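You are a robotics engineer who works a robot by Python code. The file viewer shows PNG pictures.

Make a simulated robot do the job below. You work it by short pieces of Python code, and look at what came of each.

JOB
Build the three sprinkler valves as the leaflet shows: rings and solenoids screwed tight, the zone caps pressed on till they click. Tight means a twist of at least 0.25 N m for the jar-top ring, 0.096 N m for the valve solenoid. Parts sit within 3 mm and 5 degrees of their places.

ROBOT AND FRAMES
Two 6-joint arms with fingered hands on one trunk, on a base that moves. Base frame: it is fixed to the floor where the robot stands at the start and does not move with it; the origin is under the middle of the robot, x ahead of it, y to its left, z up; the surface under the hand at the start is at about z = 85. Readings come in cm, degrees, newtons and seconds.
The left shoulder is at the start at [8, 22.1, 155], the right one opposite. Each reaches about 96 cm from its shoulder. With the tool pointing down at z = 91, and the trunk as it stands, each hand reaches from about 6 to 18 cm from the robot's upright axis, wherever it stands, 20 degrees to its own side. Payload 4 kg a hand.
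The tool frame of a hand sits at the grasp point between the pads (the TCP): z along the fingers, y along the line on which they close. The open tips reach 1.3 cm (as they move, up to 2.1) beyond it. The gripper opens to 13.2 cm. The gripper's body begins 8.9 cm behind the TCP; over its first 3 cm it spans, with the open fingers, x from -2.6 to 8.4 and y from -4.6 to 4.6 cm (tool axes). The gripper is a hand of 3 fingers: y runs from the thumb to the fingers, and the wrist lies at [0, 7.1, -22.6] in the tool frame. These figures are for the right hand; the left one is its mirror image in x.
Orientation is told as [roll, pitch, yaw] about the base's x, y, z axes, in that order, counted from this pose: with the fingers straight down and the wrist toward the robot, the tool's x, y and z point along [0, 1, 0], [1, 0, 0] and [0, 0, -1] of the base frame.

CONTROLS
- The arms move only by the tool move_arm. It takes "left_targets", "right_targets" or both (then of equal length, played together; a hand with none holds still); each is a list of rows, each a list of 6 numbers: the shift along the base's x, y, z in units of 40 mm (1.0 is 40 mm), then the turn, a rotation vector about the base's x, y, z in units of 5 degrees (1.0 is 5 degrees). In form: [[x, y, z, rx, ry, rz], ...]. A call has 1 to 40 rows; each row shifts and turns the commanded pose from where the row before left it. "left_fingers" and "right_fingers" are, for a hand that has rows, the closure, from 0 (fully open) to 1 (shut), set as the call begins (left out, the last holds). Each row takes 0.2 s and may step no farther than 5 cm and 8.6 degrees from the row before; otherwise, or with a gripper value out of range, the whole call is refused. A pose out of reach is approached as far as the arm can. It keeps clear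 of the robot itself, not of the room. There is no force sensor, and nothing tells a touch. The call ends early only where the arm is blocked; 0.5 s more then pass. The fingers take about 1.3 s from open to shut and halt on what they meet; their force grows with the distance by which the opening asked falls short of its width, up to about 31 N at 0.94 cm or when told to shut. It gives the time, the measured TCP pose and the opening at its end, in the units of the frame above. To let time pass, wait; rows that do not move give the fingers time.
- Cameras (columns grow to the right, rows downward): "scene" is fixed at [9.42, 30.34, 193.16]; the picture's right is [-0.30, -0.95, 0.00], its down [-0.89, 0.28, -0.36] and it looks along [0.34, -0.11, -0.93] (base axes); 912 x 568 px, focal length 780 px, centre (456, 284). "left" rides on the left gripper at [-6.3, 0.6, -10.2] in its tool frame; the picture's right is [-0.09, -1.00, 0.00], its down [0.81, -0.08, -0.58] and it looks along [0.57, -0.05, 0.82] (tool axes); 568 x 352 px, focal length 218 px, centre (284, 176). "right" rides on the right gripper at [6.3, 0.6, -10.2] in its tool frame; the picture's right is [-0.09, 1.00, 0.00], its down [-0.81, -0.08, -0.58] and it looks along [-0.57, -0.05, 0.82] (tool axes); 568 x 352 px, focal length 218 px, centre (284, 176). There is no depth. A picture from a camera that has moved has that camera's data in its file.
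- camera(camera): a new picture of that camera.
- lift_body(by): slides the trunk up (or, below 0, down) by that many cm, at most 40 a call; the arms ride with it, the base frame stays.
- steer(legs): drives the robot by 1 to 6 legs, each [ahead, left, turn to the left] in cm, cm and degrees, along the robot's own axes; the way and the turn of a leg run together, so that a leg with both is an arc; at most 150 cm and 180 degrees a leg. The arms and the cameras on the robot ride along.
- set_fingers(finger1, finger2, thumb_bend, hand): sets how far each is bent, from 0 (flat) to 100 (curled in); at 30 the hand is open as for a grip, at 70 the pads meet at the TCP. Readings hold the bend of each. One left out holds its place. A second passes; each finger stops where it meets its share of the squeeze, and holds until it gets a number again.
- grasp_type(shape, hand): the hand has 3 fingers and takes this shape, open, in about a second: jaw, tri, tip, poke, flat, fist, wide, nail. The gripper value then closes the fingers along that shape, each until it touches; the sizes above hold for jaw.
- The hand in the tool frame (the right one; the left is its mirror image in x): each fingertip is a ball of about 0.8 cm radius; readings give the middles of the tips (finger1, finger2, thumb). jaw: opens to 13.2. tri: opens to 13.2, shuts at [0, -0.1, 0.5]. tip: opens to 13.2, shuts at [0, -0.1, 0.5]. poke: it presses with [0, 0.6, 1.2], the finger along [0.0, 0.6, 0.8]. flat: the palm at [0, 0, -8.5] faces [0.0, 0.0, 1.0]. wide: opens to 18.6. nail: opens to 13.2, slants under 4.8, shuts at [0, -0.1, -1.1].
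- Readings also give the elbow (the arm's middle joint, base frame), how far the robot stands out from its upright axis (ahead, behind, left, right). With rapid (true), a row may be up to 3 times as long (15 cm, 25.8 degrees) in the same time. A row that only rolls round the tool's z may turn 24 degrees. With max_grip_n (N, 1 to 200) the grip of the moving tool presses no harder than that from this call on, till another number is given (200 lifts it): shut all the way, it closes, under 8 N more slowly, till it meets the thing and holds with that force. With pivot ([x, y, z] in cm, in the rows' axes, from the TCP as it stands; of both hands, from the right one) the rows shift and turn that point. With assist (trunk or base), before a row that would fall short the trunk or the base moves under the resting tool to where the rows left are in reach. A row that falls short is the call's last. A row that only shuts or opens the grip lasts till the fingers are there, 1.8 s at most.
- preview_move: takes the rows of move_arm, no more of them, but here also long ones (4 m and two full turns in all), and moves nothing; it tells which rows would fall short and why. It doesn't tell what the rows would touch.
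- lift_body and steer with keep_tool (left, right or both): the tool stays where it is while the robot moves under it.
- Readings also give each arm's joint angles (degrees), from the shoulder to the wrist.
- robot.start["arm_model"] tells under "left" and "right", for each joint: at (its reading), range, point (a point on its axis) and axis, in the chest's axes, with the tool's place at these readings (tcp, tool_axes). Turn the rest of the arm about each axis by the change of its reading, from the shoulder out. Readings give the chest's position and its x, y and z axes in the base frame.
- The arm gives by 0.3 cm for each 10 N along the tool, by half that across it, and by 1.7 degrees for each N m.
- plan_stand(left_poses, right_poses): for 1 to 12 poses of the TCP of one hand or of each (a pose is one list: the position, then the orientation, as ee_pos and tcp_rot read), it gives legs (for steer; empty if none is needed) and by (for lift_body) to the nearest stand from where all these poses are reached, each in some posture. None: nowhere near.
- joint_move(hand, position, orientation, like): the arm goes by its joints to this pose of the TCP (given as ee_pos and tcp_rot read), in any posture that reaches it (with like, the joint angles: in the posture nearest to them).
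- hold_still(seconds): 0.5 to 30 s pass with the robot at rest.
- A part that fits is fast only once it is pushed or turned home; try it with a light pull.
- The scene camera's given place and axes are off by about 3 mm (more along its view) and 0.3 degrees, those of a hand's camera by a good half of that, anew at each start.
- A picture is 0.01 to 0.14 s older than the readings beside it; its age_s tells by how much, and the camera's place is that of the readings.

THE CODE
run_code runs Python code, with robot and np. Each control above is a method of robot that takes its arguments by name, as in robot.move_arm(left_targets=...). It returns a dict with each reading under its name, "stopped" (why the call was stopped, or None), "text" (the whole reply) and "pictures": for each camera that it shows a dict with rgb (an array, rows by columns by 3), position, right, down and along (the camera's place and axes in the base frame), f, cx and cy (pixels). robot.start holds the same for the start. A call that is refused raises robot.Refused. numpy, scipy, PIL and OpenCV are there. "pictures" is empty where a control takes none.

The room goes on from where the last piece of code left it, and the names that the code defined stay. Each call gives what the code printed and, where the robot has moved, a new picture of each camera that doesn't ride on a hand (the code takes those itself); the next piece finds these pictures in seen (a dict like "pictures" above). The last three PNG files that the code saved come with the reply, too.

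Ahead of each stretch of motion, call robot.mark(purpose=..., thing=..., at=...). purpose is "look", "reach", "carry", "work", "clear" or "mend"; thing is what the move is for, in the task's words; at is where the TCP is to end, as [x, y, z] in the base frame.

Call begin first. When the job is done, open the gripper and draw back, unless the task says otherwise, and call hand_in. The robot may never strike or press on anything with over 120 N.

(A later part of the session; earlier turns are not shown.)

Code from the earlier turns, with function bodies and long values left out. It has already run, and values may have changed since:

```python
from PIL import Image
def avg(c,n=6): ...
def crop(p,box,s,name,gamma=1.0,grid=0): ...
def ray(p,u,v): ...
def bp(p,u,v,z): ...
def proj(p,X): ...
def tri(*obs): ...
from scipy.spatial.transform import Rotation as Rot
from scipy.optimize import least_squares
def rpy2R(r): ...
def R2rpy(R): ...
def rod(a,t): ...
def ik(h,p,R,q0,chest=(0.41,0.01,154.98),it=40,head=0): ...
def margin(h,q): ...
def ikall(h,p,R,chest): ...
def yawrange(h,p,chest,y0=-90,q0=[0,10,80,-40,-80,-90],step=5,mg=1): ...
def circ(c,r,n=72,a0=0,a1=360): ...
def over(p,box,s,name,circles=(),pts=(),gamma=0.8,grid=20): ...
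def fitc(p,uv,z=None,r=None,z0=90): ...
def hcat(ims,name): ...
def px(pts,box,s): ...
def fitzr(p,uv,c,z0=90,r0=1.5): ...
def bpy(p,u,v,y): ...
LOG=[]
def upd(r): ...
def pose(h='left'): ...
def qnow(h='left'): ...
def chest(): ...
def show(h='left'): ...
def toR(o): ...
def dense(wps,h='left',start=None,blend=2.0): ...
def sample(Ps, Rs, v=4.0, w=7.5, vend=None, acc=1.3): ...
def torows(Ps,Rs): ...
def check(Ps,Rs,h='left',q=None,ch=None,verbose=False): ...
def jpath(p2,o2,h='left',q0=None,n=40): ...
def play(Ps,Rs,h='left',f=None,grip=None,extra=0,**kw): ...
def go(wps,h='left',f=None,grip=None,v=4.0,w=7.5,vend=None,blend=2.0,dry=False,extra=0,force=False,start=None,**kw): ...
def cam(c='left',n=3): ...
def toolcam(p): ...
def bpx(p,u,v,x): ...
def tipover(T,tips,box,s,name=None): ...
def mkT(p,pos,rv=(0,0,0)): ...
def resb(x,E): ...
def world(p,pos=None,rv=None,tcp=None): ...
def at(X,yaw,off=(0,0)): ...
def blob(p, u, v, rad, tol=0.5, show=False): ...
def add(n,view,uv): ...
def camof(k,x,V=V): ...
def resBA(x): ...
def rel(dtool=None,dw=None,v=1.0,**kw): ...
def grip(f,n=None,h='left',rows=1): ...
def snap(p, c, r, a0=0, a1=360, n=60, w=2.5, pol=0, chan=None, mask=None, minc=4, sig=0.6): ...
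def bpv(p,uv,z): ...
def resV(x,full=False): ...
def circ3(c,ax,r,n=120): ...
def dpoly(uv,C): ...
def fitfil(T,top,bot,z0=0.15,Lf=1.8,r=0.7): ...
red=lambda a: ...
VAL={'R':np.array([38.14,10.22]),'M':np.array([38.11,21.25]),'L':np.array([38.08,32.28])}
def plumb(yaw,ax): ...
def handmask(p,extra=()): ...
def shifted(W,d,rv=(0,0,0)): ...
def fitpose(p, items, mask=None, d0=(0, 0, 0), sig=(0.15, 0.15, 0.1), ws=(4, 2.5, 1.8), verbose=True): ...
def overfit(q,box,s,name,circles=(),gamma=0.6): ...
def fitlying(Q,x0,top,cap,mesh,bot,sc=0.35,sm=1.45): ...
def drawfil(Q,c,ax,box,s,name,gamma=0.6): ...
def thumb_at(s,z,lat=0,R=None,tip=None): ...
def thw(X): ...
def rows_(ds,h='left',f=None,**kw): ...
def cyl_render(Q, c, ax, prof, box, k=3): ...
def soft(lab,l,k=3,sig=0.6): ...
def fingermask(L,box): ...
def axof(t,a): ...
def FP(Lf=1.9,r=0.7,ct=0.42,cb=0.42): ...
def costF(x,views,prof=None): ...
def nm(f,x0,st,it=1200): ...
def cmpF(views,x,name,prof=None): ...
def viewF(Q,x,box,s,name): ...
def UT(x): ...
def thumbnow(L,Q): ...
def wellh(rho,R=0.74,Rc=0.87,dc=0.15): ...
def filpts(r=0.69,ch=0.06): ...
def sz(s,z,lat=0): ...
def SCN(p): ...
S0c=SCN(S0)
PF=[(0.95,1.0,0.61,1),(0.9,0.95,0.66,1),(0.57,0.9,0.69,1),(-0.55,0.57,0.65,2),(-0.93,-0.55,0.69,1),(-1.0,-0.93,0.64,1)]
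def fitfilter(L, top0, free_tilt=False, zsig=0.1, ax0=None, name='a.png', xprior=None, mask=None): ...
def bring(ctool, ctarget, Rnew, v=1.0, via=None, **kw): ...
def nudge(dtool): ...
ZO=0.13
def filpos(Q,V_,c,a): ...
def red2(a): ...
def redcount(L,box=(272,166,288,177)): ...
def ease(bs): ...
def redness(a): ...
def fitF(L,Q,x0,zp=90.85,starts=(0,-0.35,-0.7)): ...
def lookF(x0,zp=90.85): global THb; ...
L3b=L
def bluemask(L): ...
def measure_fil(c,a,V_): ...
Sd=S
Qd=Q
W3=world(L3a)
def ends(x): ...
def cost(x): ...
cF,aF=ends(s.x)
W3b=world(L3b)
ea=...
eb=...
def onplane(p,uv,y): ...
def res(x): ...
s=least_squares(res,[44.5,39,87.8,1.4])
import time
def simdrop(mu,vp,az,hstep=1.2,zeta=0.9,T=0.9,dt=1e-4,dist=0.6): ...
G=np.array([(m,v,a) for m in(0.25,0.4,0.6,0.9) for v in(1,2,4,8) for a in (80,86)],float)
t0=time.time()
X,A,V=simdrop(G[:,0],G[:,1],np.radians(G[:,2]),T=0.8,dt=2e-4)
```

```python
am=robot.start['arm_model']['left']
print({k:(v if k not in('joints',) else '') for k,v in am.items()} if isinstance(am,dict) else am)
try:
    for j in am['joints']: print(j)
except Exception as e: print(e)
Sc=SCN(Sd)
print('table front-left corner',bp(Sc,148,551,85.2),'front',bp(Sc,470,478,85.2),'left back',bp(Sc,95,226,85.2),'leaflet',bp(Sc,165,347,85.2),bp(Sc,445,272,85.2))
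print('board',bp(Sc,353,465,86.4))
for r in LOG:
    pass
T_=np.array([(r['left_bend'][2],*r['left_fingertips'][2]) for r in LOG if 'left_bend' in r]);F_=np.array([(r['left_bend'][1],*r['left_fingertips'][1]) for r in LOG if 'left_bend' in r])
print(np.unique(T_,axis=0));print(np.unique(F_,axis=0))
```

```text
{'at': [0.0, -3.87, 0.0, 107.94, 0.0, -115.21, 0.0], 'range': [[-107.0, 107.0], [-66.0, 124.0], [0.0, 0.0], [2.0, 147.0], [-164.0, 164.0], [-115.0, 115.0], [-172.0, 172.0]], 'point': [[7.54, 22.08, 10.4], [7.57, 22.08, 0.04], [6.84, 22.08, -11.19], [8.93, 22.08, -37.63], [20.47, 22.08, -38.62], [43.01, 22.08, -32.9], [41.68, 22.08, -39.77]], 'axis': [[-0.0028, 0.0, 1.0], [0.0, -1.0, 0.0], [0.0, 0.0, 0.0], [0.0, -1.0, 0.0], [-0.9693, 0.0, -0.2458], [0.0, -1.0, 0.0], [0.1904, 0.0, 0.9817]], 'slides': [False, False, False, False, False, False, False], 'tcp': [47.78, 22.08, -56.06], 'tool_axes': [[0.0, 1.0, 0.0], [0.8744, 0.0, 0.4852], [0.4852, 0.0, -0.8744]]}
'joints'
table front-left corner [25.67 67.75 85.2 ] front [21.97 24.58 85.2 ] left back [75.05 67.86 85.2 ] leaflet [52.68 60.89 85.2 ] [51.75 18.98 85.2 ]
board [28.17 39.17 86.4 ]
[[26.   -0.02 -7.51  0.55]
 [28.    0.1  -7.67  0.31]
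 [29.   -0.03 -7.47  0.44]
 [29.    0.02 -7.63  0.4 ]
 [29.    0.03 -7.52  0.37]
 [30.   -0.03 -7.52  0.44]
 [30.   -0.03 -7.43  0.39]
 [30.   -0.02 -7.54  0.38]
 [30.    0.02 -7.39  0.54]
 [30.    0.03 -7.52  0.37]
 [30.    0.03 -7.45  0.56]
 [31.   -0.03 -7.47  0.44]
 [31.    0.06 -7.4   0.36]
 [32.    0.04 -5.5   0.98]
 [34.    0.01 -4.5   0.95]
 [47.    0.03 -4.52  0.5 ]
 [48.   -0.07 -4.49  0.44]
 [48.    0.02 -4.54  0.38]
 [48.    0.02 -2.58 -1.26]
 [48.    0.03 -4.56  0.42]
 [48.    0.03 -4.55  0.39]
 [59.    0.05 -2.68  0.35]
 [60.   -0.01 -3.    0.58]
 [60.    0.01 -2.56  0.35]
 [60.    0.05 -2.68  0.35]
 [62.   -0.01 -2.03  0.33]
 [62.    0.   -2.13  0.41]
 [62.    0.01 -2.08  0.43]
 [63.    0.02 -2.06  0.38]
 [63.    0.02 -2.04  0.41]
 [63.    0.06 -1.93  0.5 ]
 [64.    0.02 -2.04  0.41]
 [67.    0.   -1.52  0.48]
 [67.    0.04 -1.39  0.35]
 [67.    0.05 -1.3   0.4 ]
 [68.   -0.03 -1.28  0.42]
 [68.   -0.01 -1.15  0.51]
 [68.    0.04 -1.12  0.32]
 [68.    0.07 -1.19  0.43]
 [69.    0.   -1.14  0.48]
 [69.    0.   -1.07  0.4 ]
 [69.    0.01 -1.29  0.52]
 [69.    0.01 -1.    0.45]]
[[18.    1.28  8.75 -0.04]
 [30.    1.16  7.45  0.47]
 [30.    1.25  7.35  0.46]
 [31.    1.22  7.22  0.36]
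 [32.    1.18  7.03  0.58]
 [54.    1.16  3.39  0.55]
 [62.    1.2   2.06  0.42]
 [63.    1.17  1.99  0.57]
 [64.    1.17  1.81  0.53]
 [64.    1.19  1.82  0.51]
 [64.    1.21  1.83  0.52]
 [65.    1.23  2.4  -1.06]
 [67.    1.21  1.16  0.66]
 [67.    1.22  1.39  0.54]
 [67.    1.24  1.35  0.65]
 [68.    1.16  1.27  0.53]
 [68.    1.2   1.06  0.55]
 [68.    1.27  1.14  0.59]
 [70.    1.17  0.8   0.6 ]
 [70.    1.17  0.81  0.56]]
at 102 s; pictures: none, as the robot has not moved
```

```python
def fing(x,s,b):
    y=7.4-0.165*(b-30);a=np.radians(np.interp(b,[18,30,48,70,80],[-18,-5,20,41,50]));z=np.interp(b,[0,18,30,70],[-1.3,-0.1,0.48,0.5])
    X=np.array([x,s*y,z]);ds=np.array([0,-s*np.sin(a),np.cos(a)]);do=np.array([0,s*np.cos(a),np.sin(a)])
    D_=X-2.5*ds;M_=np.array([x,s*np.interp(y,[-0.8,0.8,7.4,9],[3.8,4.3,5.9,6.4]),np.interp(y,[0.8,7.4],[-4.4,-5.3])]);B_=np.array([x,s*2.8,-9.])
    o=[np.r_[X+(D_-X)*t,0.8+0.15*t] for t in np.linspace(0,1,5)]+[np.r_[D_+(M_-D_)*t,0.95+0.25*t] for t in np.linspace(0.25,1,4)]+[np.r_[M_+(B_-M_)*t,1.2] for t in np.linspace(0.25,1,4)]
    o+=[np.r_[X+0.68*ds+0.7*do+[dx,0,0],0.1] for dx in(-0.35,0.35)]
    return o
BODY=[[x,y,z,1.0] for x in(-1.8,1.8) for y in(-3.6,0,3.6) for z in(-9.9,-12.8)]+[[x,y,z,1.0] for x in(-4.5,-7.4) for y in(-1.2,2.2) for z in(-9.9,-12)]+[[0,0,-16,4.2],[0,3,-20,4.5],[0,7.1,-22.6,5]]
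def hand(b1,b2,bt):return np.array(fing(-1.2,1,b1)+fing(1.2,1,b2)+fing(0,-1,bt)+BODY)
def sdcyl(P,c,r,z0,z1):
    a=np.hypot(P[:,0]-c[0],P[:,1]-c[1])-r;b=np.maximum(P[:,2]-z1,z0-P[:,2]);return np.hypot(np.maximum(a,0),np.maximum(b,0))+np.minimum(np.maximum(a,b),0)
def sdbox(P,lo,hi):
    d=np.maximum(np.array(lo)-P,P-np.array(hi));return np.linalg.norm(np.maximum(d,0),axis=1)+np.minimum(d.max(1),0)
OBJ={'dia1':((44.8,57.1),[(2.1,85.6),(0.5,87.1)]),'dia2':((31.1,50.1),[(2.1,85.6),(0.5,87.1)]),'dia3':((53.2,3.7),[(2.1,85.6),(0.5,87.1)]),
 'spr1':((48.3,62.5),[(0.95,87.4)]),'spr2':((44.3,62.3),[(0.95,87.4)]),'spr3':((35.9,43.4),[(0.95,87.4)]),
 'bon1':((41.5,46.67),[(2.2,86.4),(1.75,87.2),(1.25,88.5)]),'bon2':((35.8,60.8),[(2.2,86.4),(1.75,87.2),(1.25,88.5)]),'bon3':((57.67,12.73),[(2.2,86.4),(1.75,87.2),(1.25,88.5)]),
 'ring1':((64.5,3.3),[(3.1,87.2)]),'ring2':((38.9,-5.2),[(3.1,87.2)]),'ring3':((36.9,-15.4),[(3.1,87.2)]),
 'sol1':((52.57,-5.2),[(1.4,90.2)]),'sol2':((52.6,-12.2),[(1.4,90.2)]),'sol3':((52.6,-19.3),[(1.4,90.2)]),
 'capG':((68.4,13.3),[(1.5,86.7)]),'capY':((59,-4.2),[(1.5,86.7)]),'capB':((30,-5),[(1.5,86.7)])}
for k in VAL: OBJ['v'+k]=(tuple(VAL[k]),[(2.6,92.5)]);OBJ['sp'+k]=((31.65,VAL[k][1]),[(1.35,90),(1.1,91.5)])
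def env(P,skip=()):
    D={'table':sdbox(P,(24,-27,80),(75,68,85.2)),'board':sdbox(P,(28,3.3,85),(46.3,39.15,86.4))}
    D['pipe']=sdcyl(P[:,[0,2,1]],(44.13,88.0),1.6,3.4,39.1)
    n=np.array([-np.cos(np.radians(30)),0,np.sin(np.radians(30))]);Pl=P-[52.2,40,85.2]
    D['leaflet']=sdbox(np.stack([Pl@n,Pl[:,1],Pl@np.array([0.5,0,0.866])],1),(-1,-21.2,0),(0,21.2,30))
    for k,(c,cs) in OBJ.items():D[k]=np.min([sdcyl(P,c,r,84,z) for r,z in cs],0)
    return {k:v for k,v in D.items() if k not in skip}
def clear(p,R,H,skip=(),n=3):
    P=p-[0,0,ZO]+H[:,:3]@R.T;D=env(P,skip);o=sorted([(round(float((v-H[:,3]).min()),2),k,int((v-H[:,3]).argmin())) for k,v in D.items()])
    return o[:n]
def pinchR(u,wristdir_tilt,ut):
    # u: base direction thumb->finger (level); ut: same in the tool frame; tilt about u (deg, + = tool +x side low)
    u=np.array(u,float);u/=np.linalg.norm(u);ut=np.array(ut,float);ut/=np.linalg.norm(ut)
    zt=np.array([0,0,1.])-ut[2]*ut;zt/=np.linalg.norm(zt);zb=np.array([0,0,-1.])
    R=np.stack([u,zb,np.cross(u,zb)],1)@np.stack([ut,zt,np.cross(ut,zt)],1).T
    return Rot.from_rotvec(-u*np.radians(wristdir_tilt)).as_matrix()@R
def azv(a):return np.array([np.cos(np.radians(a)),np.sin(np.radians(a)),0])
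q0=qnow('left');ch=chest()
print('X1')
for bf,bt in((63,63),(58,68),(54,72)):
  for tilt in(0,10,20,30):
    yf=7.4-0.165*(bf+1.5-30);yt=-(7.5-0.165*(bt+1.5-30));ut=[1.2,yf-yt,0.1];ct=np.array([0.6,(yf+yt)/2,0.48])
    R=pinchR(azv(-100),tilt,ut);p=cF+[0,0,0.4+ZO]-R@ct
    q,e=ik('left',p,R,q0,ch)
    print(bf,bt,tilt,R2rpy(R),'lowx',R[2,0].round(2),clear(p,R,hand(bf-3,bf-2,bt-2),n=4),q.round(),round(e,2))
```

```text
X1
63 63 0 [   0.5    -1.46 -118.86] lowx 0.01 [(-0.83, 'vL', 23), (0.08, 'board', 13), (1.05, 'pipe', 15), (1.15, 'table', 43)] [  21.   -8.   87.  -30.  -52. -127.] 0.01
63 63 10 [  -8.99   -4.66 -118.35] lowx -0.16 [(-0.39, 'vL', 23), (0.1, 'board', 29), (1.03, 'pipe', 15), (1.08, 'table', 44)] [  18.   -2.   82.  -34.  -62. -129.] 0.0
63 63 20 [ -18.57   -7.73 -117.31] lowx -0.32 [(-0.01, 'vL', 7), (0.13, 'board', 29), (0.93, 'pipe', 16), (1.03, 'table', 44)] [  15.    4.   74.  -37.  -70. -130.] 0.01
63 63 30 [ -28.28  -10.58 -115.76] lowx -0.47 [(0.18, 'board', 29), (0.28, 'vL', 7), (0.72, 'pipe', 18), (1.02, 'table', 44)] [  13.   11.   64.  -40.  -76. -131.] 0.0
58 68 0 [   0.5    -1.46 -118.86] lowx 0.01 [(-0.21, 'vL', 23), (0.11, 'board', 13), (1.05, 'pipe', 15), (1.14, 'table', 43)] [  22.   -7.   86.  -29.  -52. -128.] 0.01
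58 68 10 [  -8.99   -4.66 -118.35] lowx -0.16 [(0.13, 'board', 29), (0.21, 'vL', 23), (1.01, 'pipe', 16), (1.07, 'table', 44)] [  19.   -1.   81.  -33.  -61. -129.] 0.0
58 68 20 [ -18.57   -7.73 -117.31] lowx -0.32 [(0.16, 'board', 29), (0.5, 'vL', 7), (0.88, 'pipe', 17), (1.03, 'table', 44)] [  16.    5.   73.  -37.  -69. -130.] 0.01
58 68 30 [ -28.28  -10.58 -115.76] lowx -0.47 [(0.22, 'board', 29), (0.65, 'pipe', 18), (0.78, 'vL', 6), (1.02, 'table', 44)] [  14.   12.   62.  -40.  -75. -131.] 0.0
54 72 0 [   0.5    -1.46 -118.86] lowx 0.01 [(0.14, 'board', 13), (0.29, 'vL', 23), (1.05, 'pipe', 15), (1.13, 'table', 43)] [  23.   -6.   86.  -29.  -51. -129.] 0.0
54 72 10 [  -8.99   -4.66 -118.35] lowx -0.16 [(0.16, 'board', 29), (0.7, 'vL', 22), (0.99, 'pipe', 16), (1.06, 'table', 44)] [  20.   -1.   80.  -33.  -61. -130.] 0.0
54 72 20 [ -18.57   -7.73 -117.31] lowx -0.32 [(0.19, 'board', 29), (0.84, 'pipe', 17), (0.92, 'vL', 7), (1.03, 'table', 44)] [  17.    5.   72.  -37.  -68. -131.] 0.01
54 72 30 [ -28.28  -10.58 -115.76] lowx -0.47 [(0.25, 'board', 29), (0.59, 'pipe', 18), (1.02, 'table', 44), (1.09, 'vL', 5)] [  14.   12.   61.  -40.  -74. -131.] 0.0
at 102 s; pictures: none, as the robot has not moved
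```

```python
def bestik(p,R,seeds=None):
    best=None
    for s in seeds or [q0,[30,0,80,30,-60,0],[40,0,80,-80,-60,-30],[30,0,80,-30,-60,-150]]:
        q,e=ik('left',p,R,np.array(s,float),ch,it=30)
        if e<0.05:
            m=margin('left',q)
            if best is None or m>best[0]:best=(m,q)
            if m>15:break
    return best
res_=[]
for P_ in[(48.3,43.5),(38,53.5),(30,44),(47,50.5),(49,30),(50,12)]:
  for fg in(1,2):
    for ua in range(-180,180,20):
      for tilt in((45,55,65) if fg==2 else(-40,-48)):
        sx=1 if fg==2 else -1
        ut=[1.2*sx,2.4,0.12];ct=np.array([0.6*sx,-0.05,0.5])
        R=pinchR(azv(ua),tilt,ut);p=np.r_[P_,85.2+1.1+ZO]-R@ct
        H=hand(55,64.5,64.5) if fg==2 else hand(64.5,55,64.5)
        Hn=H[H[:,3]>0.5];Hn=Hn[Hn[:,2]<-0.5]
        cl=clear(p,R,Hn,n=2)
        if cl[0][0]<0.35:continue
        b=bestik(p,R)
        if b and b[0]>4:res_.append((P_,fg,ua,tilt,cl[0],round(b[0]),b[1].round()))
for r in res_:print(*r)
```

```text
(48.3, 43.5) 1 -140 -40 (0.58, 'table', 22) 9 [  44.    8.   63.   29.  -41. -163.]
(48.3, 43.5) 1 -120 -40 (0.58, 'table', 22) 44 [  40.    1.   71.    9.  -35. -128.]
(48.3, 43.5) 1 -120 -48 (0.44, 'table', 22) 30 [  44.    1.   67.   27.  -31. -142.]
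(48.3, 43.5) 1 -100 -40 (0.58, 'table', 22) 63 [ 34.  -3.  75. -18. -37. -85.]
(48.3, 43.5) 2 60 45 (0.49, 'table', 22) 22 [ 47.  20.  44.  28. -93. -32.]
(48.3, 43.5) 2 140 45 (0.49, 'table', 22) 60 [ 27.  -6.  76.  34. -40.  53.]
(48.3, 43.5) 2 160 45 (0.49, 'table', 22) 63 [ 18.  -3.  74.   6. -30.  98.]
(38, 53.5) 1 -180 -40 (0.58, 'table', 22) 15 [ 60.  36.  17.  45. -61. 133.]
(38, 53.5) 1 -80 -40 (0.58, 'table', 22) 55 [ 52.  -7.  79. -20. -38. -82.]
(38, 53.5) 1 -80 -48 (0.44, 'table', 22) 51 [ 56.  -8.  77. -12. -28. -87.]
(38, 53.5) 1 -60 -40 (0.58, 'table', 22) 59 [ 43.  -7.  80. -36. -51. -48.]
(38, 53.5) 1 -60 -48 (0.44, 'table', 22) 56 [ 45. -10.  79. -40. -41. -40.]
(38, 53.5) 1 -40 -40 (0.58, 'table', 22) 47 [ 36.  -5.  77. -40. -68. -24.]
(38, 53.5) 1 -40 -48 (0.44, 'table', 22) 54 [ 34.  -7.  76. -46. -61. -14.]
(38, 53.5) 1 -20 -40 (0.58, 'table', 22) 33 [ 31.   1.  71. -37. -82.  -4.]
(38, 53.5) 1 -20 -48 (0.36, 'dia2', 28) 37 [ 28.  -1.  70. -43. -78.   5.]
(38, 53.5) 1 0 -40 (0.58, 'table', 22) 22 [ 29.   8.  62. -31. -93.  14.]
(38, 53.5) 1 0 -48 (0.44, 'table', 22) 25 [ 25.   8.  59. -36. -90.  23.]
(38, 53.5) 1 20 -40 (0.58, 'table', 22) 17 [ 29.  17.  50. -22. -98.  32.]
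(38, 53.5) 1 20 -48 (0.44, 'table', 22) 20 [ 26.  19.  43. -27. -95.  40.]
(38, 53.5) 1 40 -40 (0.58, 'table', 22) 19 [ 31.  29.  31. -12. -96.  49.]
(38, 53.5) 2 -160 45 (0.49, 'table', 22) 23 [ 29.  -0.  70. -27. -36. 149.]
(38, 53.5) 2 -120 45 (0.49, 'table', 22) 10 [  27.   18.   46.  -46.  -56. -162.]
(38, 53.5) 2 -100 45 (0.49, 'table', 22) 12 [  29.   36.   14.  -50.  -57. -138.]
(38, 53.5) 2 60 45 (0.49, 'table', 22) 20 [ 64.  26.  33.  18. -95. -48.]
(38, 53.5) 2 80 45 (0.49, 'table', 22) 20 [ 66.  14.  52.  29. -95. -30.]
(38, 53.5) 2 100 45 (0.49, 'table', 22) 28 [ 65.   5.  65.  37. -87. -13.]
(38, 53.5) 2 120 45 (0.49, 'table', 22) 41 [ 62.  -3.  73.  42. -74.   5.]
(38, 53.5) 2 140 45 (0.49, 'table', 22) 53 [ 54.  -8.  78.  43. -56.  26.]
(30, 44) 1 -180 -40 (0.58, 'table', 22) 29 [ 63.   5.  66.  39. -76. 143.]
(30, 44) 1 -100 -40 (0.58, 'table', 22) 37 [  64.  -21.   91.   13.  -34. -135.]
(30, 44) 1 -100 -48 (0.44, 'table', 22) 17 [  71.  -20.   87.   35.  -33. -155.]
(30, 44) 1 -80 -40 (0.58, 'table', 22) 42 [ 53. -24.  93. -20. -34. -82.]
(30, 44) 1 -80 -48 (0.44, 'table', 22) 41 [ 60. -25.  90.  -7. -23. -94.]
(30, 44) 1 -60 -40 (0.58, 'table', 22) 41 [ 39. -25.  93. -39. -51. -40.]
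(30, 44) 1 -60 -48 (0.44, 'table', 22) 39 [ 41. -27.  91. -45. -40. -31.]
(30, 44) 1 -40 -40 (0.58, 'table', 22) 44 [ 27. -22.  91. -40. -71. -15.]
(30, 44) 1 -40 -48 (0.44, 'table', 22) 42 [ 24. -24.  89. -46. -65.  -3.]
(30, 44) 1 60 -40 (0.39, 'board', 25) 7 [  30.    9.   61.    1. -108.   68.]
(30, 44) 1 80 -40 (0.58, 'table', 22) 10 [  35.   13.   55.   10. -105.   82.]
(30, 44) 1 100 -40 (0.58, 'table', 22) 14 [  41.   16.   52.   19. -101.   95.]
(30, 44) 1 160 -40 (0.54, 'spr3', 25) 31 [ 58.  10.  60.  36. -84. 131.]
(30, 44) 1 160 -48 (0.44, 'table', 22) 30 [ 59.  18.  45.  37. -85. 130.]
(30, 44) 2 -180 45 (0.49, 'table', 22) 43 [ 25. -23.  90. -11. -28. 123.]
(30, 44) 2 -120 45 (0.49, 'table', 22) 11 [  19.   -2.   72.  -43.  -65. -161.]
(30, 44) 2 -100 45 (0.49, 'table', 22) 24 [  23.    5.   64.  -42.  -75. -148.]
(30, 44) 2 -80 45 (0.49, 'table', 22) 33 [  28.   12.   55.  -39.  -82. -136.]
(30, 44) 2 -40 45 (0.49, 'table', 22) 22 [  40.   21.   42.  -28.  -93. -113.]
(30, 44) 2 -20 45 (0.49, 'table', 22) 18 [  46.   22.   41.  -21.  -97. -102.]
(30, 44) 2 0 45 (0.49, 'table', 22) 13 [  53.   19.   44.  -13. -102.  -91.]
(30, 44) 2 20 45 (0.49, 'table', 22) 9 [  59.   15.   51.   -4. -106.  -78.]
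(30, 44) 2 40 45 (0.49, 'table', 22) 7 [  64.    9.   60.    6. -108.  -64.]
(30, 44) 2 60 45 (0.49, 'table', 22) 8 [  69.    1.   68.   16. -107.  -49.]
(30, 44) 2 80 45 (0.49, 'table', 22) 13 [  72.   -6.   76.   26. -102.  -34.]
(30, 44) 2 100 45 (0.42, 'board', 25) 23 [ 73. -14.  83.  34. -92. -18.]
(30, 44) 2 160 45 (0.48, 'board', 26) 40 [ 40. -26.  92.  32. -33.  58.]
(47, 50.5) 1 -120 -40 (0.58, 'table', 22) 29 [  49.    8.   63.   18.  -35. -143.]
(47, 50.5) 1 -100 -40 (0.58, 'table', 22) 63 [  44.    2.   69.   -8.  -35. -101.]
(47, 50.5) 1 -100 -48 (0.44, 'table', 22) 59 [  48.    1.   67.    6.  -27. -112.]
(47, 50.5) 1 -80 -40 (0.58, 'table', 22) 66 [ 37.   0.  72. -30. -44. -62.]
(47, 50.5) 1 -80 -48 (0.44, 'table', 22) 64 [ 39.  -2.  71. -30. -33. -59.]
(47, 50.5) 1 -60 -40 (0.58, 'table', 22) 56 [ 30.   1.  71. -39. -59. -35.]
(47, 50.5) 1 -40 -40 (0.58, 'table', 22) 41 [ 24.   6.  65. -40. -74. -14.]
(47, 50.5) 2 -180 45 (0.49, 'table', 22) 46 [ 23.   4.  65. -13. -30. 126.]
(47, 50.5) 2 120 45 (0.49, 'table', 22) 51 [ 46.   2.  68.  44. -64.  16.]
(47, 50.5) 2 140 45 (0.49, 'table', 22) 65 [ 39.  -1.  72.  39. -47.  40.]
(47, 50.5) 2 160 45 (0.49, 'table', 22) 65 [ 30.  -1.  71.  20. -33.  77.]
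(50, 12) 2 -160 45 (0.49, 'table', 22) 18 [ -31.   33.   20.  -48.  -59. -141.]
(50, 12) 2 120 45 (0.42, 'pipe', 16) 59 [-25.  -7.  77.   3. -30. 103.]
at 102 s; pictures: none, as the robot has not moved
```

```python
out=[]
ut=[1.2,2.4,0.12];ct=np.array([0.6,-0.05,0.5]);H=hand(55,64.5,64.5);Hn=H[(H[:,3]>0.5)&(H[:,2]<-0.5)]
for x in np.arange(31,49,1.5):
  for y in np.arange(41.5,57,1.5):
    for ua in (-40,-25,-10):
        R=pinchR(azv(ua),45,ut);p=np.r_[x,y,86.3+ZO]-R@ct
        cl=clear(p,R,H[H[:,3]>0.5],skip=('table',),n=1)
        if cl[0][0]<0.9:continue
        R2=pinchR(azv(ua-90),5,[1.2,3.3,0.1]);p2=np.r_[x,y,86.3+ZO]-R2@np.array([0.6,-0.05,0.5])
        c2=clear(p2,R2,hand(60,60,60),skip=('table',),n=1)
        if c2[0][0]<0.7:continue
        q,e=ik('left',p,R,np.array([45,20,43,-20,-97,-100.]),ch);q2,e2=ik('left',p2,R2,np.array([35,-5,80,-30,-50,-140.]),ch)
        if e<0.05 and e2<0.05 and margin('left',q)>5 and margin('left',q2)>5:print(x,y,ua,cl,c2,q.round(),q2.round())
```

```text
at 102 s; pictures: none, as the robot has not moved
```

```python
for x,y in[(30.5,44),(32,45.5),(37,52),(38,53.5),(47,50.5),(48,45),(46,43)]:
    for ua in (-55,-40,-25,-10):
        R=pinchR(azv(ua),45,ut);p=np.r_[x,y,86.3+ZO]-R@ct
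        cl=clear(p,R,H[H[:,3]>0.5],skip=('table',),n=1)
        R2=pinchR(azv(ua-90),-10,[1.2,3.3,0.1]);p2=np.r_[x,y,86.3+ZO]-R2@np.array([0.6,-0.05,0.5])
        c2=clear(p2,R2,hand(60,60,60),skip=('table',),n=1)
        q,e=ik('left',p,R,np.array([45,20,43,-20,-97,-100.]),ch);q2,e2=ik('left',p2,R2,np.array([35,-5,80,-30,-50,-140.]),ch)
        print(x,y,ua,cl,q.round(),round(e,1),'|',c2,q2.round(),round(e2,1))
```

```text
30.5 44 -55 [(-0.08, 'dia2', 32)] [  35.   19.   44.  -33.  -89. -121.] 0.0 | [(1.52, 'spr3', 33)] [  62.   -5.   85.   41.  -61. -172.] 25.2
30.5 44 -40 [(0.35, 'dia2', 33)] [  40.   22.   40.  -28.  -92. -113.] 0.0 | [(1.74, 'dia2', 30)] [  60.  -12.   91.   36.  -50. -172.] 19.7
30.5 44 -25 [(0.74, 'spr3', 17)] [  44.   23.   39.  -22.  -96. -104.] 0.0 | [(1.25, 'dia2', 31)] [  56.  -17.   93.   24.  -38. -172.] 11.1
30.5 44 -10 [(0.88, 'spr3', 17)] [ 49.  22.  41. -17. -99. -96.] 0.0 | [(0.95, 'dia2', 31)] [  50.  -20.   94.    1.  -31. -167.] 0.0
32 45.5 -55 [(-0.37, 'dia2', 31)] [  35.   25.   35.  -33.  -86. -120.] 0.0 | [(1.17, 'dia2', 0)] [  61.   -2.   82.   41.  -60. -172.] 24.9
32 45.5 -40 [(-0.67, 'dia2', 31)] [  40.   29.   29.  -28.  -88. -110.] 0.0 | [(1.16, 'dia2', 30)] [  59.   -9.   88.   35.  -49. -172.] 19.1
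32 45.5 -25 [(-0.04, 'dia2', 32)] [  44.   30.   26.  -22.  -91. -102.] 0.0 | [(0.58, 'dia2', 30)] [  55.  -14.   91.   23.  -38. -172.] 10.5
32 45.5 -10 [(0.65, 'dia2', 29)] [ 49.  28.  29. -16. -95. -94.] 0.0 | [(0.13, 'dia2', 30)] [  49.  -17.   92.    1.  -32. -166.] 0.0
37 52 -55 [(0.99, 'bon2', 34)] [  38.   45.    2.  -34.  -73. -115.] 4.6 | [(0.92, 'dia2', 16)] [  59.   11.   66.   42.  -57. -172.] 25.2
37 52 -40 [(0.15, 'bon2', 34)] [  42.   46.    2.  -28.  -78. -108.] 5.4 | [(0.6, 'dia2', 1)] [  58.    3.   75.   35.  -48. -172.] 18.8
37 52 -25 [(0.44, 'bon2', 35)] [  46.   46.    2.  -22.  -82. -100.] 5.6 | [(0.28, 'dia2', 1)] [  54.   -2.   79.   22.  -38. -172.] 10.1
37 52 -10 [(1.44, 'bon2', 36)] [ 49.  46.   2. -15. -85. -92.] 5.4 | [(0.31, 'dia2', 1)] [  50.   -5.   81.    2.  -33. -168.] 0.0
38 53.5 -55 [(0.81, 'bon2', 32)] [  38.   46.    2.  -33.  -73. -116.] 5.8 | [(2.09, 'dia2', 17)] [  59.   15.   61.   42.  -56. -172.] 25.6
38 53.5 -40 [(-0.52, 'bon2', 34)] [  42.   47.    2.  -28.  -79. -108.] 6.6 | [(2.07, 'dia2', 3)] [  58.    7.   71.   35.  -47. -172.] 18.9
38 53.5 -25 [(-0.98, 'bon2', 34)] [  46.   47.    2.  -22.  -83. -100.] 6.9 | [(1.57, 'dia2', 2)] [  54.    1.   76.   23.  -38. -172.] 10.2
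38 53.5 -10 [(0.06, 'bon2', 35)] [ 50.  47.   2. -15. -86. -92.] 6.6 | [(1.42, 'dia2', 2)] [  50.   -2.   78.    2.  -33. -168.] 0.0
47 50.5 -55 [(-2.74, 'leaflet', 61)] [  31.   49.    2.  -28.  -78. -112.] 9.9 | [(0.85, 'bon1', 17)] [  47.   18.   56.   39.  -47. -172.] 21.9
47 50.5 -40 [(-1.47, 'leaflet', 61)] [  35.   49.    2.  -22.  -83. -104.] 10.4 | [(0.46, 'bon1', 20)] [  44.   10.   65.   28.  -38. -172.] 13.3
47 50.5 -25 [(0.33, 'dia1', 33)] [ 38.  49.   2. -16. -87. -95.] 10.3 | [(0.43, 'bon1', 4)] [  41.    7.   68.    9.  -32. -172.] 2.2
47 50.5 -10 [(1.01, 'dia1', 34)] [ 42.  49.   2. -10. -89. -86.] 9.6 | [(-0.21, 'bon1', 5)] [  37.    5.   70.  -14.  -33. -145.] 0.0
48 45 -55 [(-3.6, 'leaflet', 61)] [  26.   48.    2.  -26.  -80. -108.] 8.6 | [(-0.23, 'bon1', 5)] [  40.   10.   66.   35.  -45. -172.] 18.3
48 45 -40 [(-2.33, 'leaflet', 61)] [  30.   48.    2.  -20.  -84. -100.] 8.8 | [(0.25, 'bon1', 2)] [  37.    5.   71.   21.  -36. -172.] 9.1
48 45 -25 [(-0.31, 'leaflet', 61)] [ 33.  48.   2. -14. -87. -92.] 8.5 | [(0.84, 'bon1', 2)] [  33.    2.   73.   -1.  -33. -164.] 0.0
48 45 -10 [(0.79, 'bon1', 30)] [ 37.  47.   2.  -8. -88. -83.] 7.7 | [(1.2, 'pipe', 21)] [  30.    2.   74.  -22.  -36. -133.] 0.0
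46 43 -55 [(-1.87, 'leaflet', 61)] [  25.   47.    2.  -27.  -79. -107.] 6.7 | [(-0.14, 'bon1', 1)] [  40.    5.   72.   34.  -46. -172.] 17.7
46 43 -40 [(-0.6, 'leaflet', 61)] [ 29.  47.   2. -21. -83. -99.] 6.9 | [(0.61, 'bon1', 1)] [  36.    0.   76.   20.  -37. -172.] 8.5
46 43 -25 [(-0.28, 'bon1', 31)] [ 33.  47.   2. -14. -86. -91.] 6.5 | [(-0.1, 'pipe', 20)] [  32.   -2.   78.   -2.  -33. -163.] 0.0
46 43 -10 [(-1.04, 'bon1', 33)] [ 36.  46.   2.  -8. -87. -82.] 5.7 | [(-0.78, 'pipe', 21)] [  28.   -3.   79.  -23.  -37. -131.] 0.0
at 102 s; pictures: none, as the robot has not moved
```

```python
def pathclear(W,H,skip=(),blend=2.0,start=None,H2=None):
    Ps,Rs=dense(W,'left',start,blend);w=[]
    for i in range(0,len(Ps),4):
        for Hh in ([H] if H2 is None else [H,H2]):
            c=clear(Ps[i],Rs[i],Hh,skip,1)[0];w.append((c,Ps[i].round(1)))
    w.sort(key=lambda t:t[0][0]);print('closest',w[0]);return w[0][0][0]
def ytip(b):return 7.4-0.165*(b-30)
ut1=[1.2,3.25,0.1];ct1=np.array([0.6,(ytip(60.4)-0.1-ytip(70.3))/2,0.48]);print(ct1)
R1=pinchR(-aF,20,ut1);p1=cF+[0,0,0.33+ZO]-R1@ct1
H1=hand(62,56,66)
print(R2rpy(R1),p1,clear(p1,R1,H1,n=4),clear(p1,R1,hand(62,60.4,70.3),n=3))
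up=np.array([0.25,0.25,1.0])
p,R=pose()
W=[(p+[0.5,0.8,1.3],R),(p1+[0.3,0.3,7.3],R1),(p1+up*2.6,R1)]
pathclear(W,H1,blend=1.5);pathclear([(p1,R1)],H1,start=(p1+up*2.6,R1))
go(W,v=2.5,blend=1.5,dry=True)
```

```text
[0.6  0.77 0.48]
[ -18.34   -8.27 -118.71] [41.36 40.   88.08] [(0.12, 'board', 29), (0.71, 'vL', 23), (0.93, 'table', 44), (0.94, 'pipe', 17)] [(-0.01, 'board', 29), (0.63, 'pipe', 17), (0.83, 'vL', 23)]
closest ((0.32, 'vL', 43), array([37.3, 32.3, 94.7]))
closest ((0.12, 'board', 29), array([41.4, 40. , 88.1]))
[37.78 33.05 95.74] [  2.07  -7.69 -79.96] [ 13. -12. 105. -32. -90. -93.] 0.0
[38.43 34.24 95.93] [ -1.07  -6.87 -85.97] [  14.   -9.  103.  -33.  -89. -101.] 0.0
[39.05 35.4  95.82] [ -4.4   -6.37 -92.26] [  15.   -7.  100.  -33.  -87. -109.] 0.0
[39.67 36.56 95.72] [ -7.76  -6.24 -98.56] [  16.   -4.   97.  -34.  -85. -117.] 0.0
[40.29 37.72 95.61] [ -11.12   -6.47 -104.86] [  16.   -2.   94.  -34.  -83. -124.] 0.0
[40.91 38.89 95.51] [ -14.44   -7.07 -111.14] [  16.    0.   91.  -34.  -81. -131.] 0.0
[41.52 40.03 95.33] [ -17.67   -8.03 -117.39] [  17.    2.   88.  -34.  -79. -138.] 0.0
[41.82 40.46 93.21] [ -18.34   -8.27 -118.71] [  17.    3.   83.  -34.  -75. -138.] 0.0
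[41.94 40.58 91.56] [ -18.34   -8.27 -118.71] [  17.    4.   80.  -35.  -73. -136.] 0.0
[42.01 40.65 90.68] [ -18.34   -8.27 -118.71] [  17.    5.   78.  -35.  -71. -135.] 0.0
check (np.float64(25.3), np.float64(0.0), array([  17.,    5.,   78.,  -35.,  -71., -135.])) 10 rows
every row is in reach
left fingertips at the last pose, as now bent (base frame): [[38.6, 36.9, 91.0], [42.4, 39.0, 89.8], [42.6, 41.6, 90.0]]
at 102 s; pictures: scene
```

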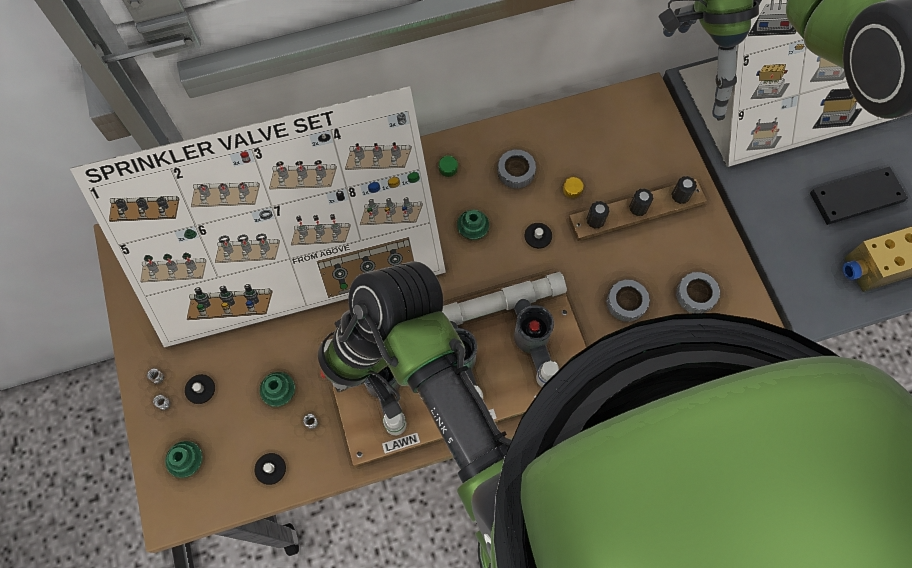

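```python
assert pathclear(W,hand(45,68.7,68.7),blend=1.5)>0.2
robot.mark(purpose='mend',thing='fallen filter',at=list(p1.round(1)))
go(W,v=2.5,blend=1.5)
upd(robot.set_fingers(finger1=62,finger2=56,thumb_bend=66,hand='left'));show()
L=cam(n=5);Image.fromarray(L['rgb']).resize((1420,880),Image.BICUBIC).save('l.png')
def fitlying(L,c0,az0,z,name='b.png',rad=26,mask=None,zfree=0):
    Q=world(L);Q['position']=Q['position']-[0,0,ZO]
    u,v=proj(Q,np.r_[c0[:2],z]);box=(int(u-rad),int(v-rad),int(u+rad),int(v+rad))
    a_=L['rgb'][box[1]:box[3],box[0]:box[2]];R_=red2(a_);lo,hi=np.percentile(R_,70),np.percentile(R_,97.5);R_=np.clip((R_-lo)/(hi-lo),0,1)
    ok=~(bluemask(L)&handmask(L))[box[1]:box[3],box[0]:box[2]]
    def cost(x):
        lab,_=cyl_render(Q,np.r_[x[:2],x[3]],azv(np.degrees(x[2])),PF,box,k=4);return (((soft(lab,1,4,0.7)-R_)*ok)**2).sum()+((x[3]-z)/(zfree or 0.01))**2
    x=np.r_[c0[:2],np.radians(az0),z]
    for k in range(2):s=nm(cost,x,[.15,.15,.1,0.05],400);x=s.x
    c=np.r_[x[:2],x[3]];a=azv(np.degrees(x[2]));print('centre',c,'az',np.degrees(x[2]).round(1),'cost',round(s.fun,1))
    b2=(box[0]-14,box[1]-14,box[2]+14,box[3]+14);lab,_=cyl_render(Q,c,a,PF,b2,k=11)
    im=np.array(crop(L,b2,11,None,0.7,10));e=(np.abs(np.diff(lab,axis=0,prepend=lab[:1]))+np.abs(np.diff(lab,axis=1,prepend=lab[:,:1])))>0;im[e]=(0,255,0);Image.fromarray(im).save(name)
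    return c,a
cF2,aF2=fitlying(L,cF,80,87.09)
```

```text
closest ((0.38, 'vL', 43), array([37.3, 32.3, 94.7]))
t 105.2 stop None pos [42.12, 40.58, 90.48] rot [-18.2, -8.2, -118.5] w 2.49 
  tips [[-1.18, 2.25, 0.67], [1.19, 3.02, 0.58], [-0.02, -1.62, 0.39]] bend [61.0, 57.0, 66.0] 
  q [16.9, 4.1, 0.0, 78.4, -35.0, -71.4, -134.9] chest [0.47, 0.1, 158.31]
centre [41.34 39.24 87.09] az 76.1 cost 10.8
at 105 s; pictures: scene, l.png, b.png
```

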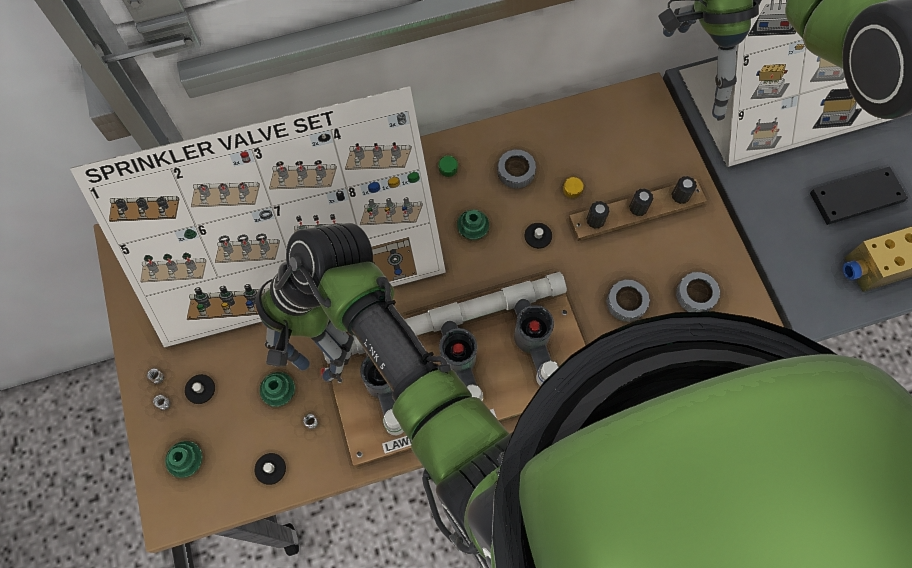

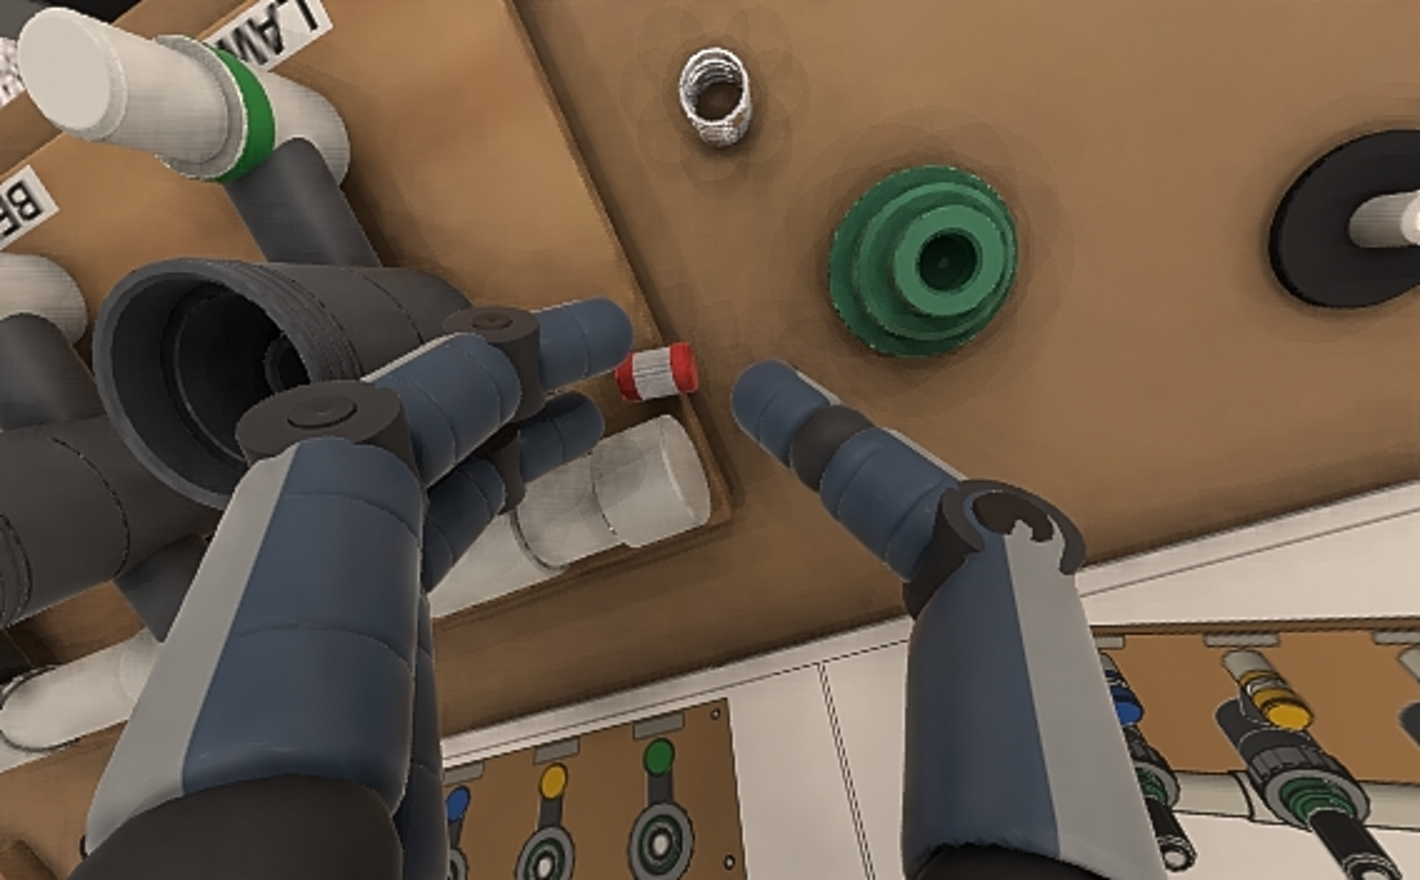

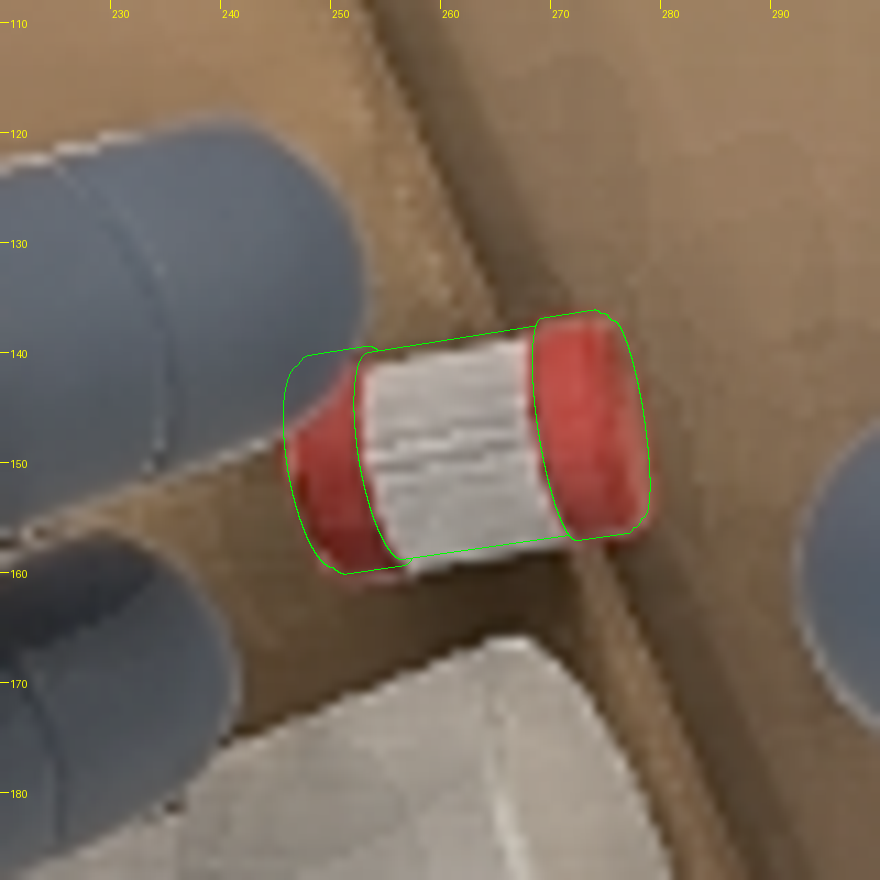

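```python
cF2=cF2+[0.04,0,0]
R1=pinchR(-aF2,20,ut1);p1=cF2+[0,-0.05,0.36+ZO]-R1@ct1
print(clear(p1,R1,H1,n=4))
robot.mark(purpose='mend',thing='fallen filter',at=list(p1.round(1)))
go([(p1+[0.05,0.05,1.2],R1),(p1,R1)],v=1.0,blend=0.5,vend=0.3);show()
L=cam(n=5)
cF3,aF3=fitlying(L,cF2,76,87.09)
print(L['R'].T@(cF3+[0,0,ZO]-L['tcp']), [ (L['tcp']+L['R']@t-[0,0,ZO]-cF3).round(2) for t in L['tips']])
```

```text
[(0.15, 'board', 29), (0.63, 'vL', 23), (0.96, 'table', 44), (1.06, 'pipe', 17)]
t 106.4 stop None pos [41.5, 40.15, 88.11] rot [-18.3, -8.3, -122.8] w 2.41 
  tips [[-1.21, 2.08, 0.59], [1.24, 3.14, 0.5], [-0.02, -1.62, 0.39]] bend [62.0, 56.0, 66.0] 
  q [16.4, 3.0, 0.0, 75.4, -35.3, -66.2, -135.8] chest [0.47, 0.11, 158.31]
centre [41.46 39.25 87.09] az 78.2 cost 34.7
[0.74 0.64 0.8 ] [array([-2.21, -0.13,  1.02]), array([-0.85, -2.37,  0.49]), array([0.76, 2.28, 0.3 ])]
at 106 s; pictures: scene, b.png
```

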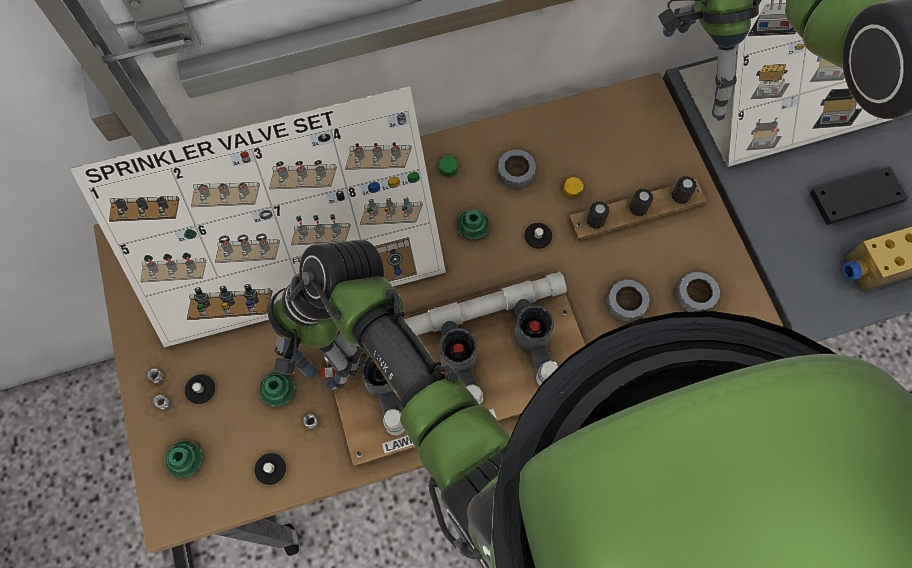

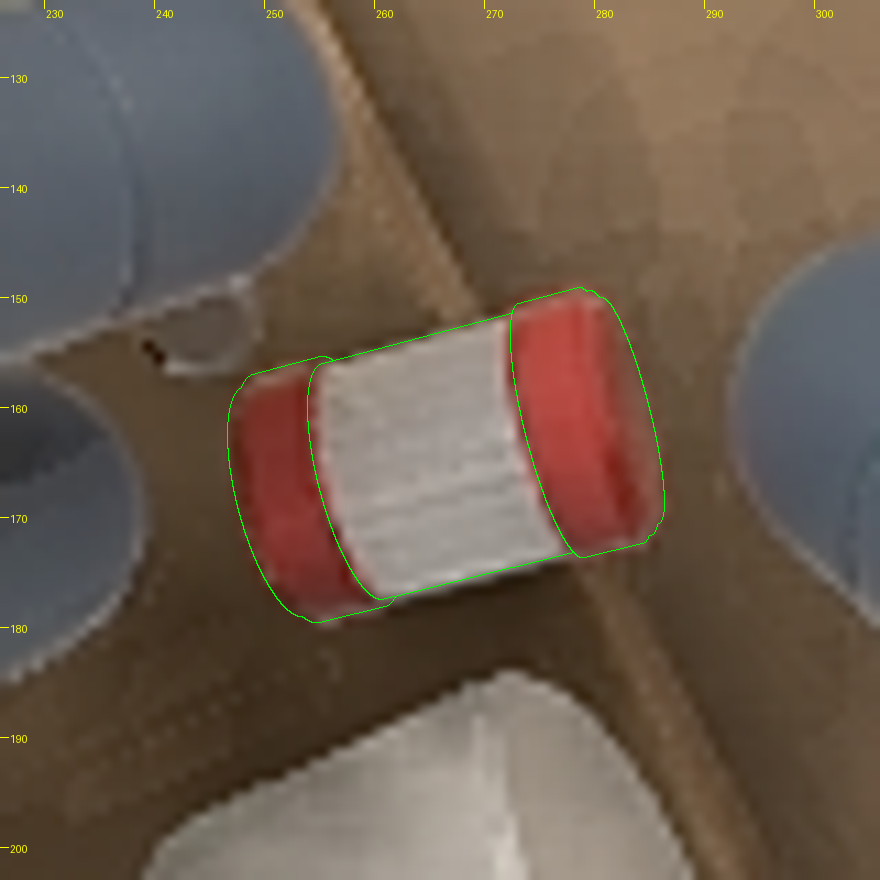

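```python
upd(robot.set_fingers(finger2=62,thumb_bend=72,hand='left'));show()
L=cam(n=3);i1=crop(L,(225,120,305,200),7,None,0.7,10)
rows_([(0,0.05,0.3),(0,0.1,0.5),(0,0.1,0.4)]);show()
L=cam(n=5);i2=crop(L,(225,120,305,200),7,None,0.7,10);hcat([i1,i2],'a.png')
```

```text
t 107.5 stop None pos [41.49, 40.14, 88.13] rot [-18.3, -8.3, -122.8] w 1.47 
  tips [[-1.21, 2.08, 0.59], [1.27, 2.38, 0.68], [0.02, -0.57, 0.21]] bend [62.0, 60.0, 75.0] 
  q [16.4, 3.1, 0.0, 75.4, -35.3, -66.2, -135.9] chest [0.45, 0.09, 158.31]
t 108.7 stop None pos [41.47, 40.31, 89.35] rot [-18.3, -8.3, -122.8] w 1.56 
  tips [[-1.21, 2.08, 0.59], [1.21, 2.3, 0.63], [0.01, -0.69, 0.39]] bend [62.0, 61.0, 71.0] 
  q [16.8, 2.5, 0.0, 78.2, -34.7, -67.8, -137.6] chest [0.46, 0.1, 158.31]
at 109 s; pictures: scene, a.png
```

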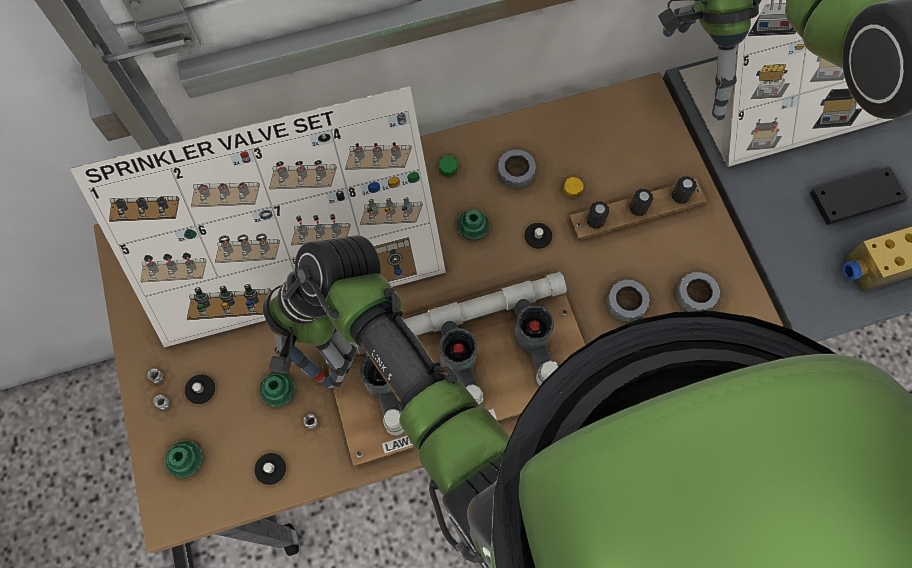

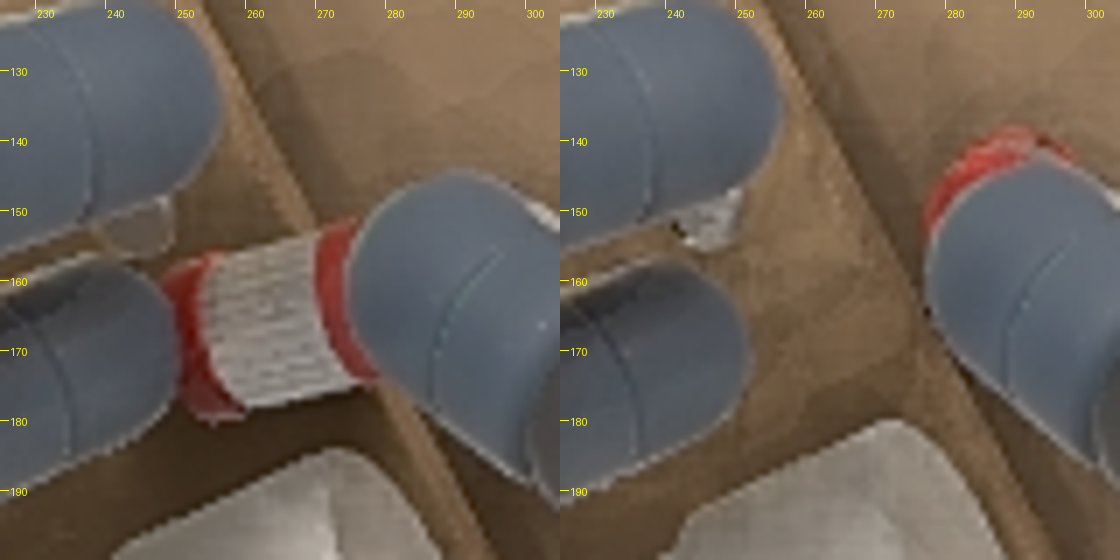

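```python
S=cam('scene',5);L=cam(n=5)
crop(S,(295,350,350,405),16,'s.png',0.8,10)
crop(L,(255,115,325,185),13,'a.png',0.7,10)
Sc=SCN(S)
```

```text
at 109 s; pictures: s.png, a.png
```

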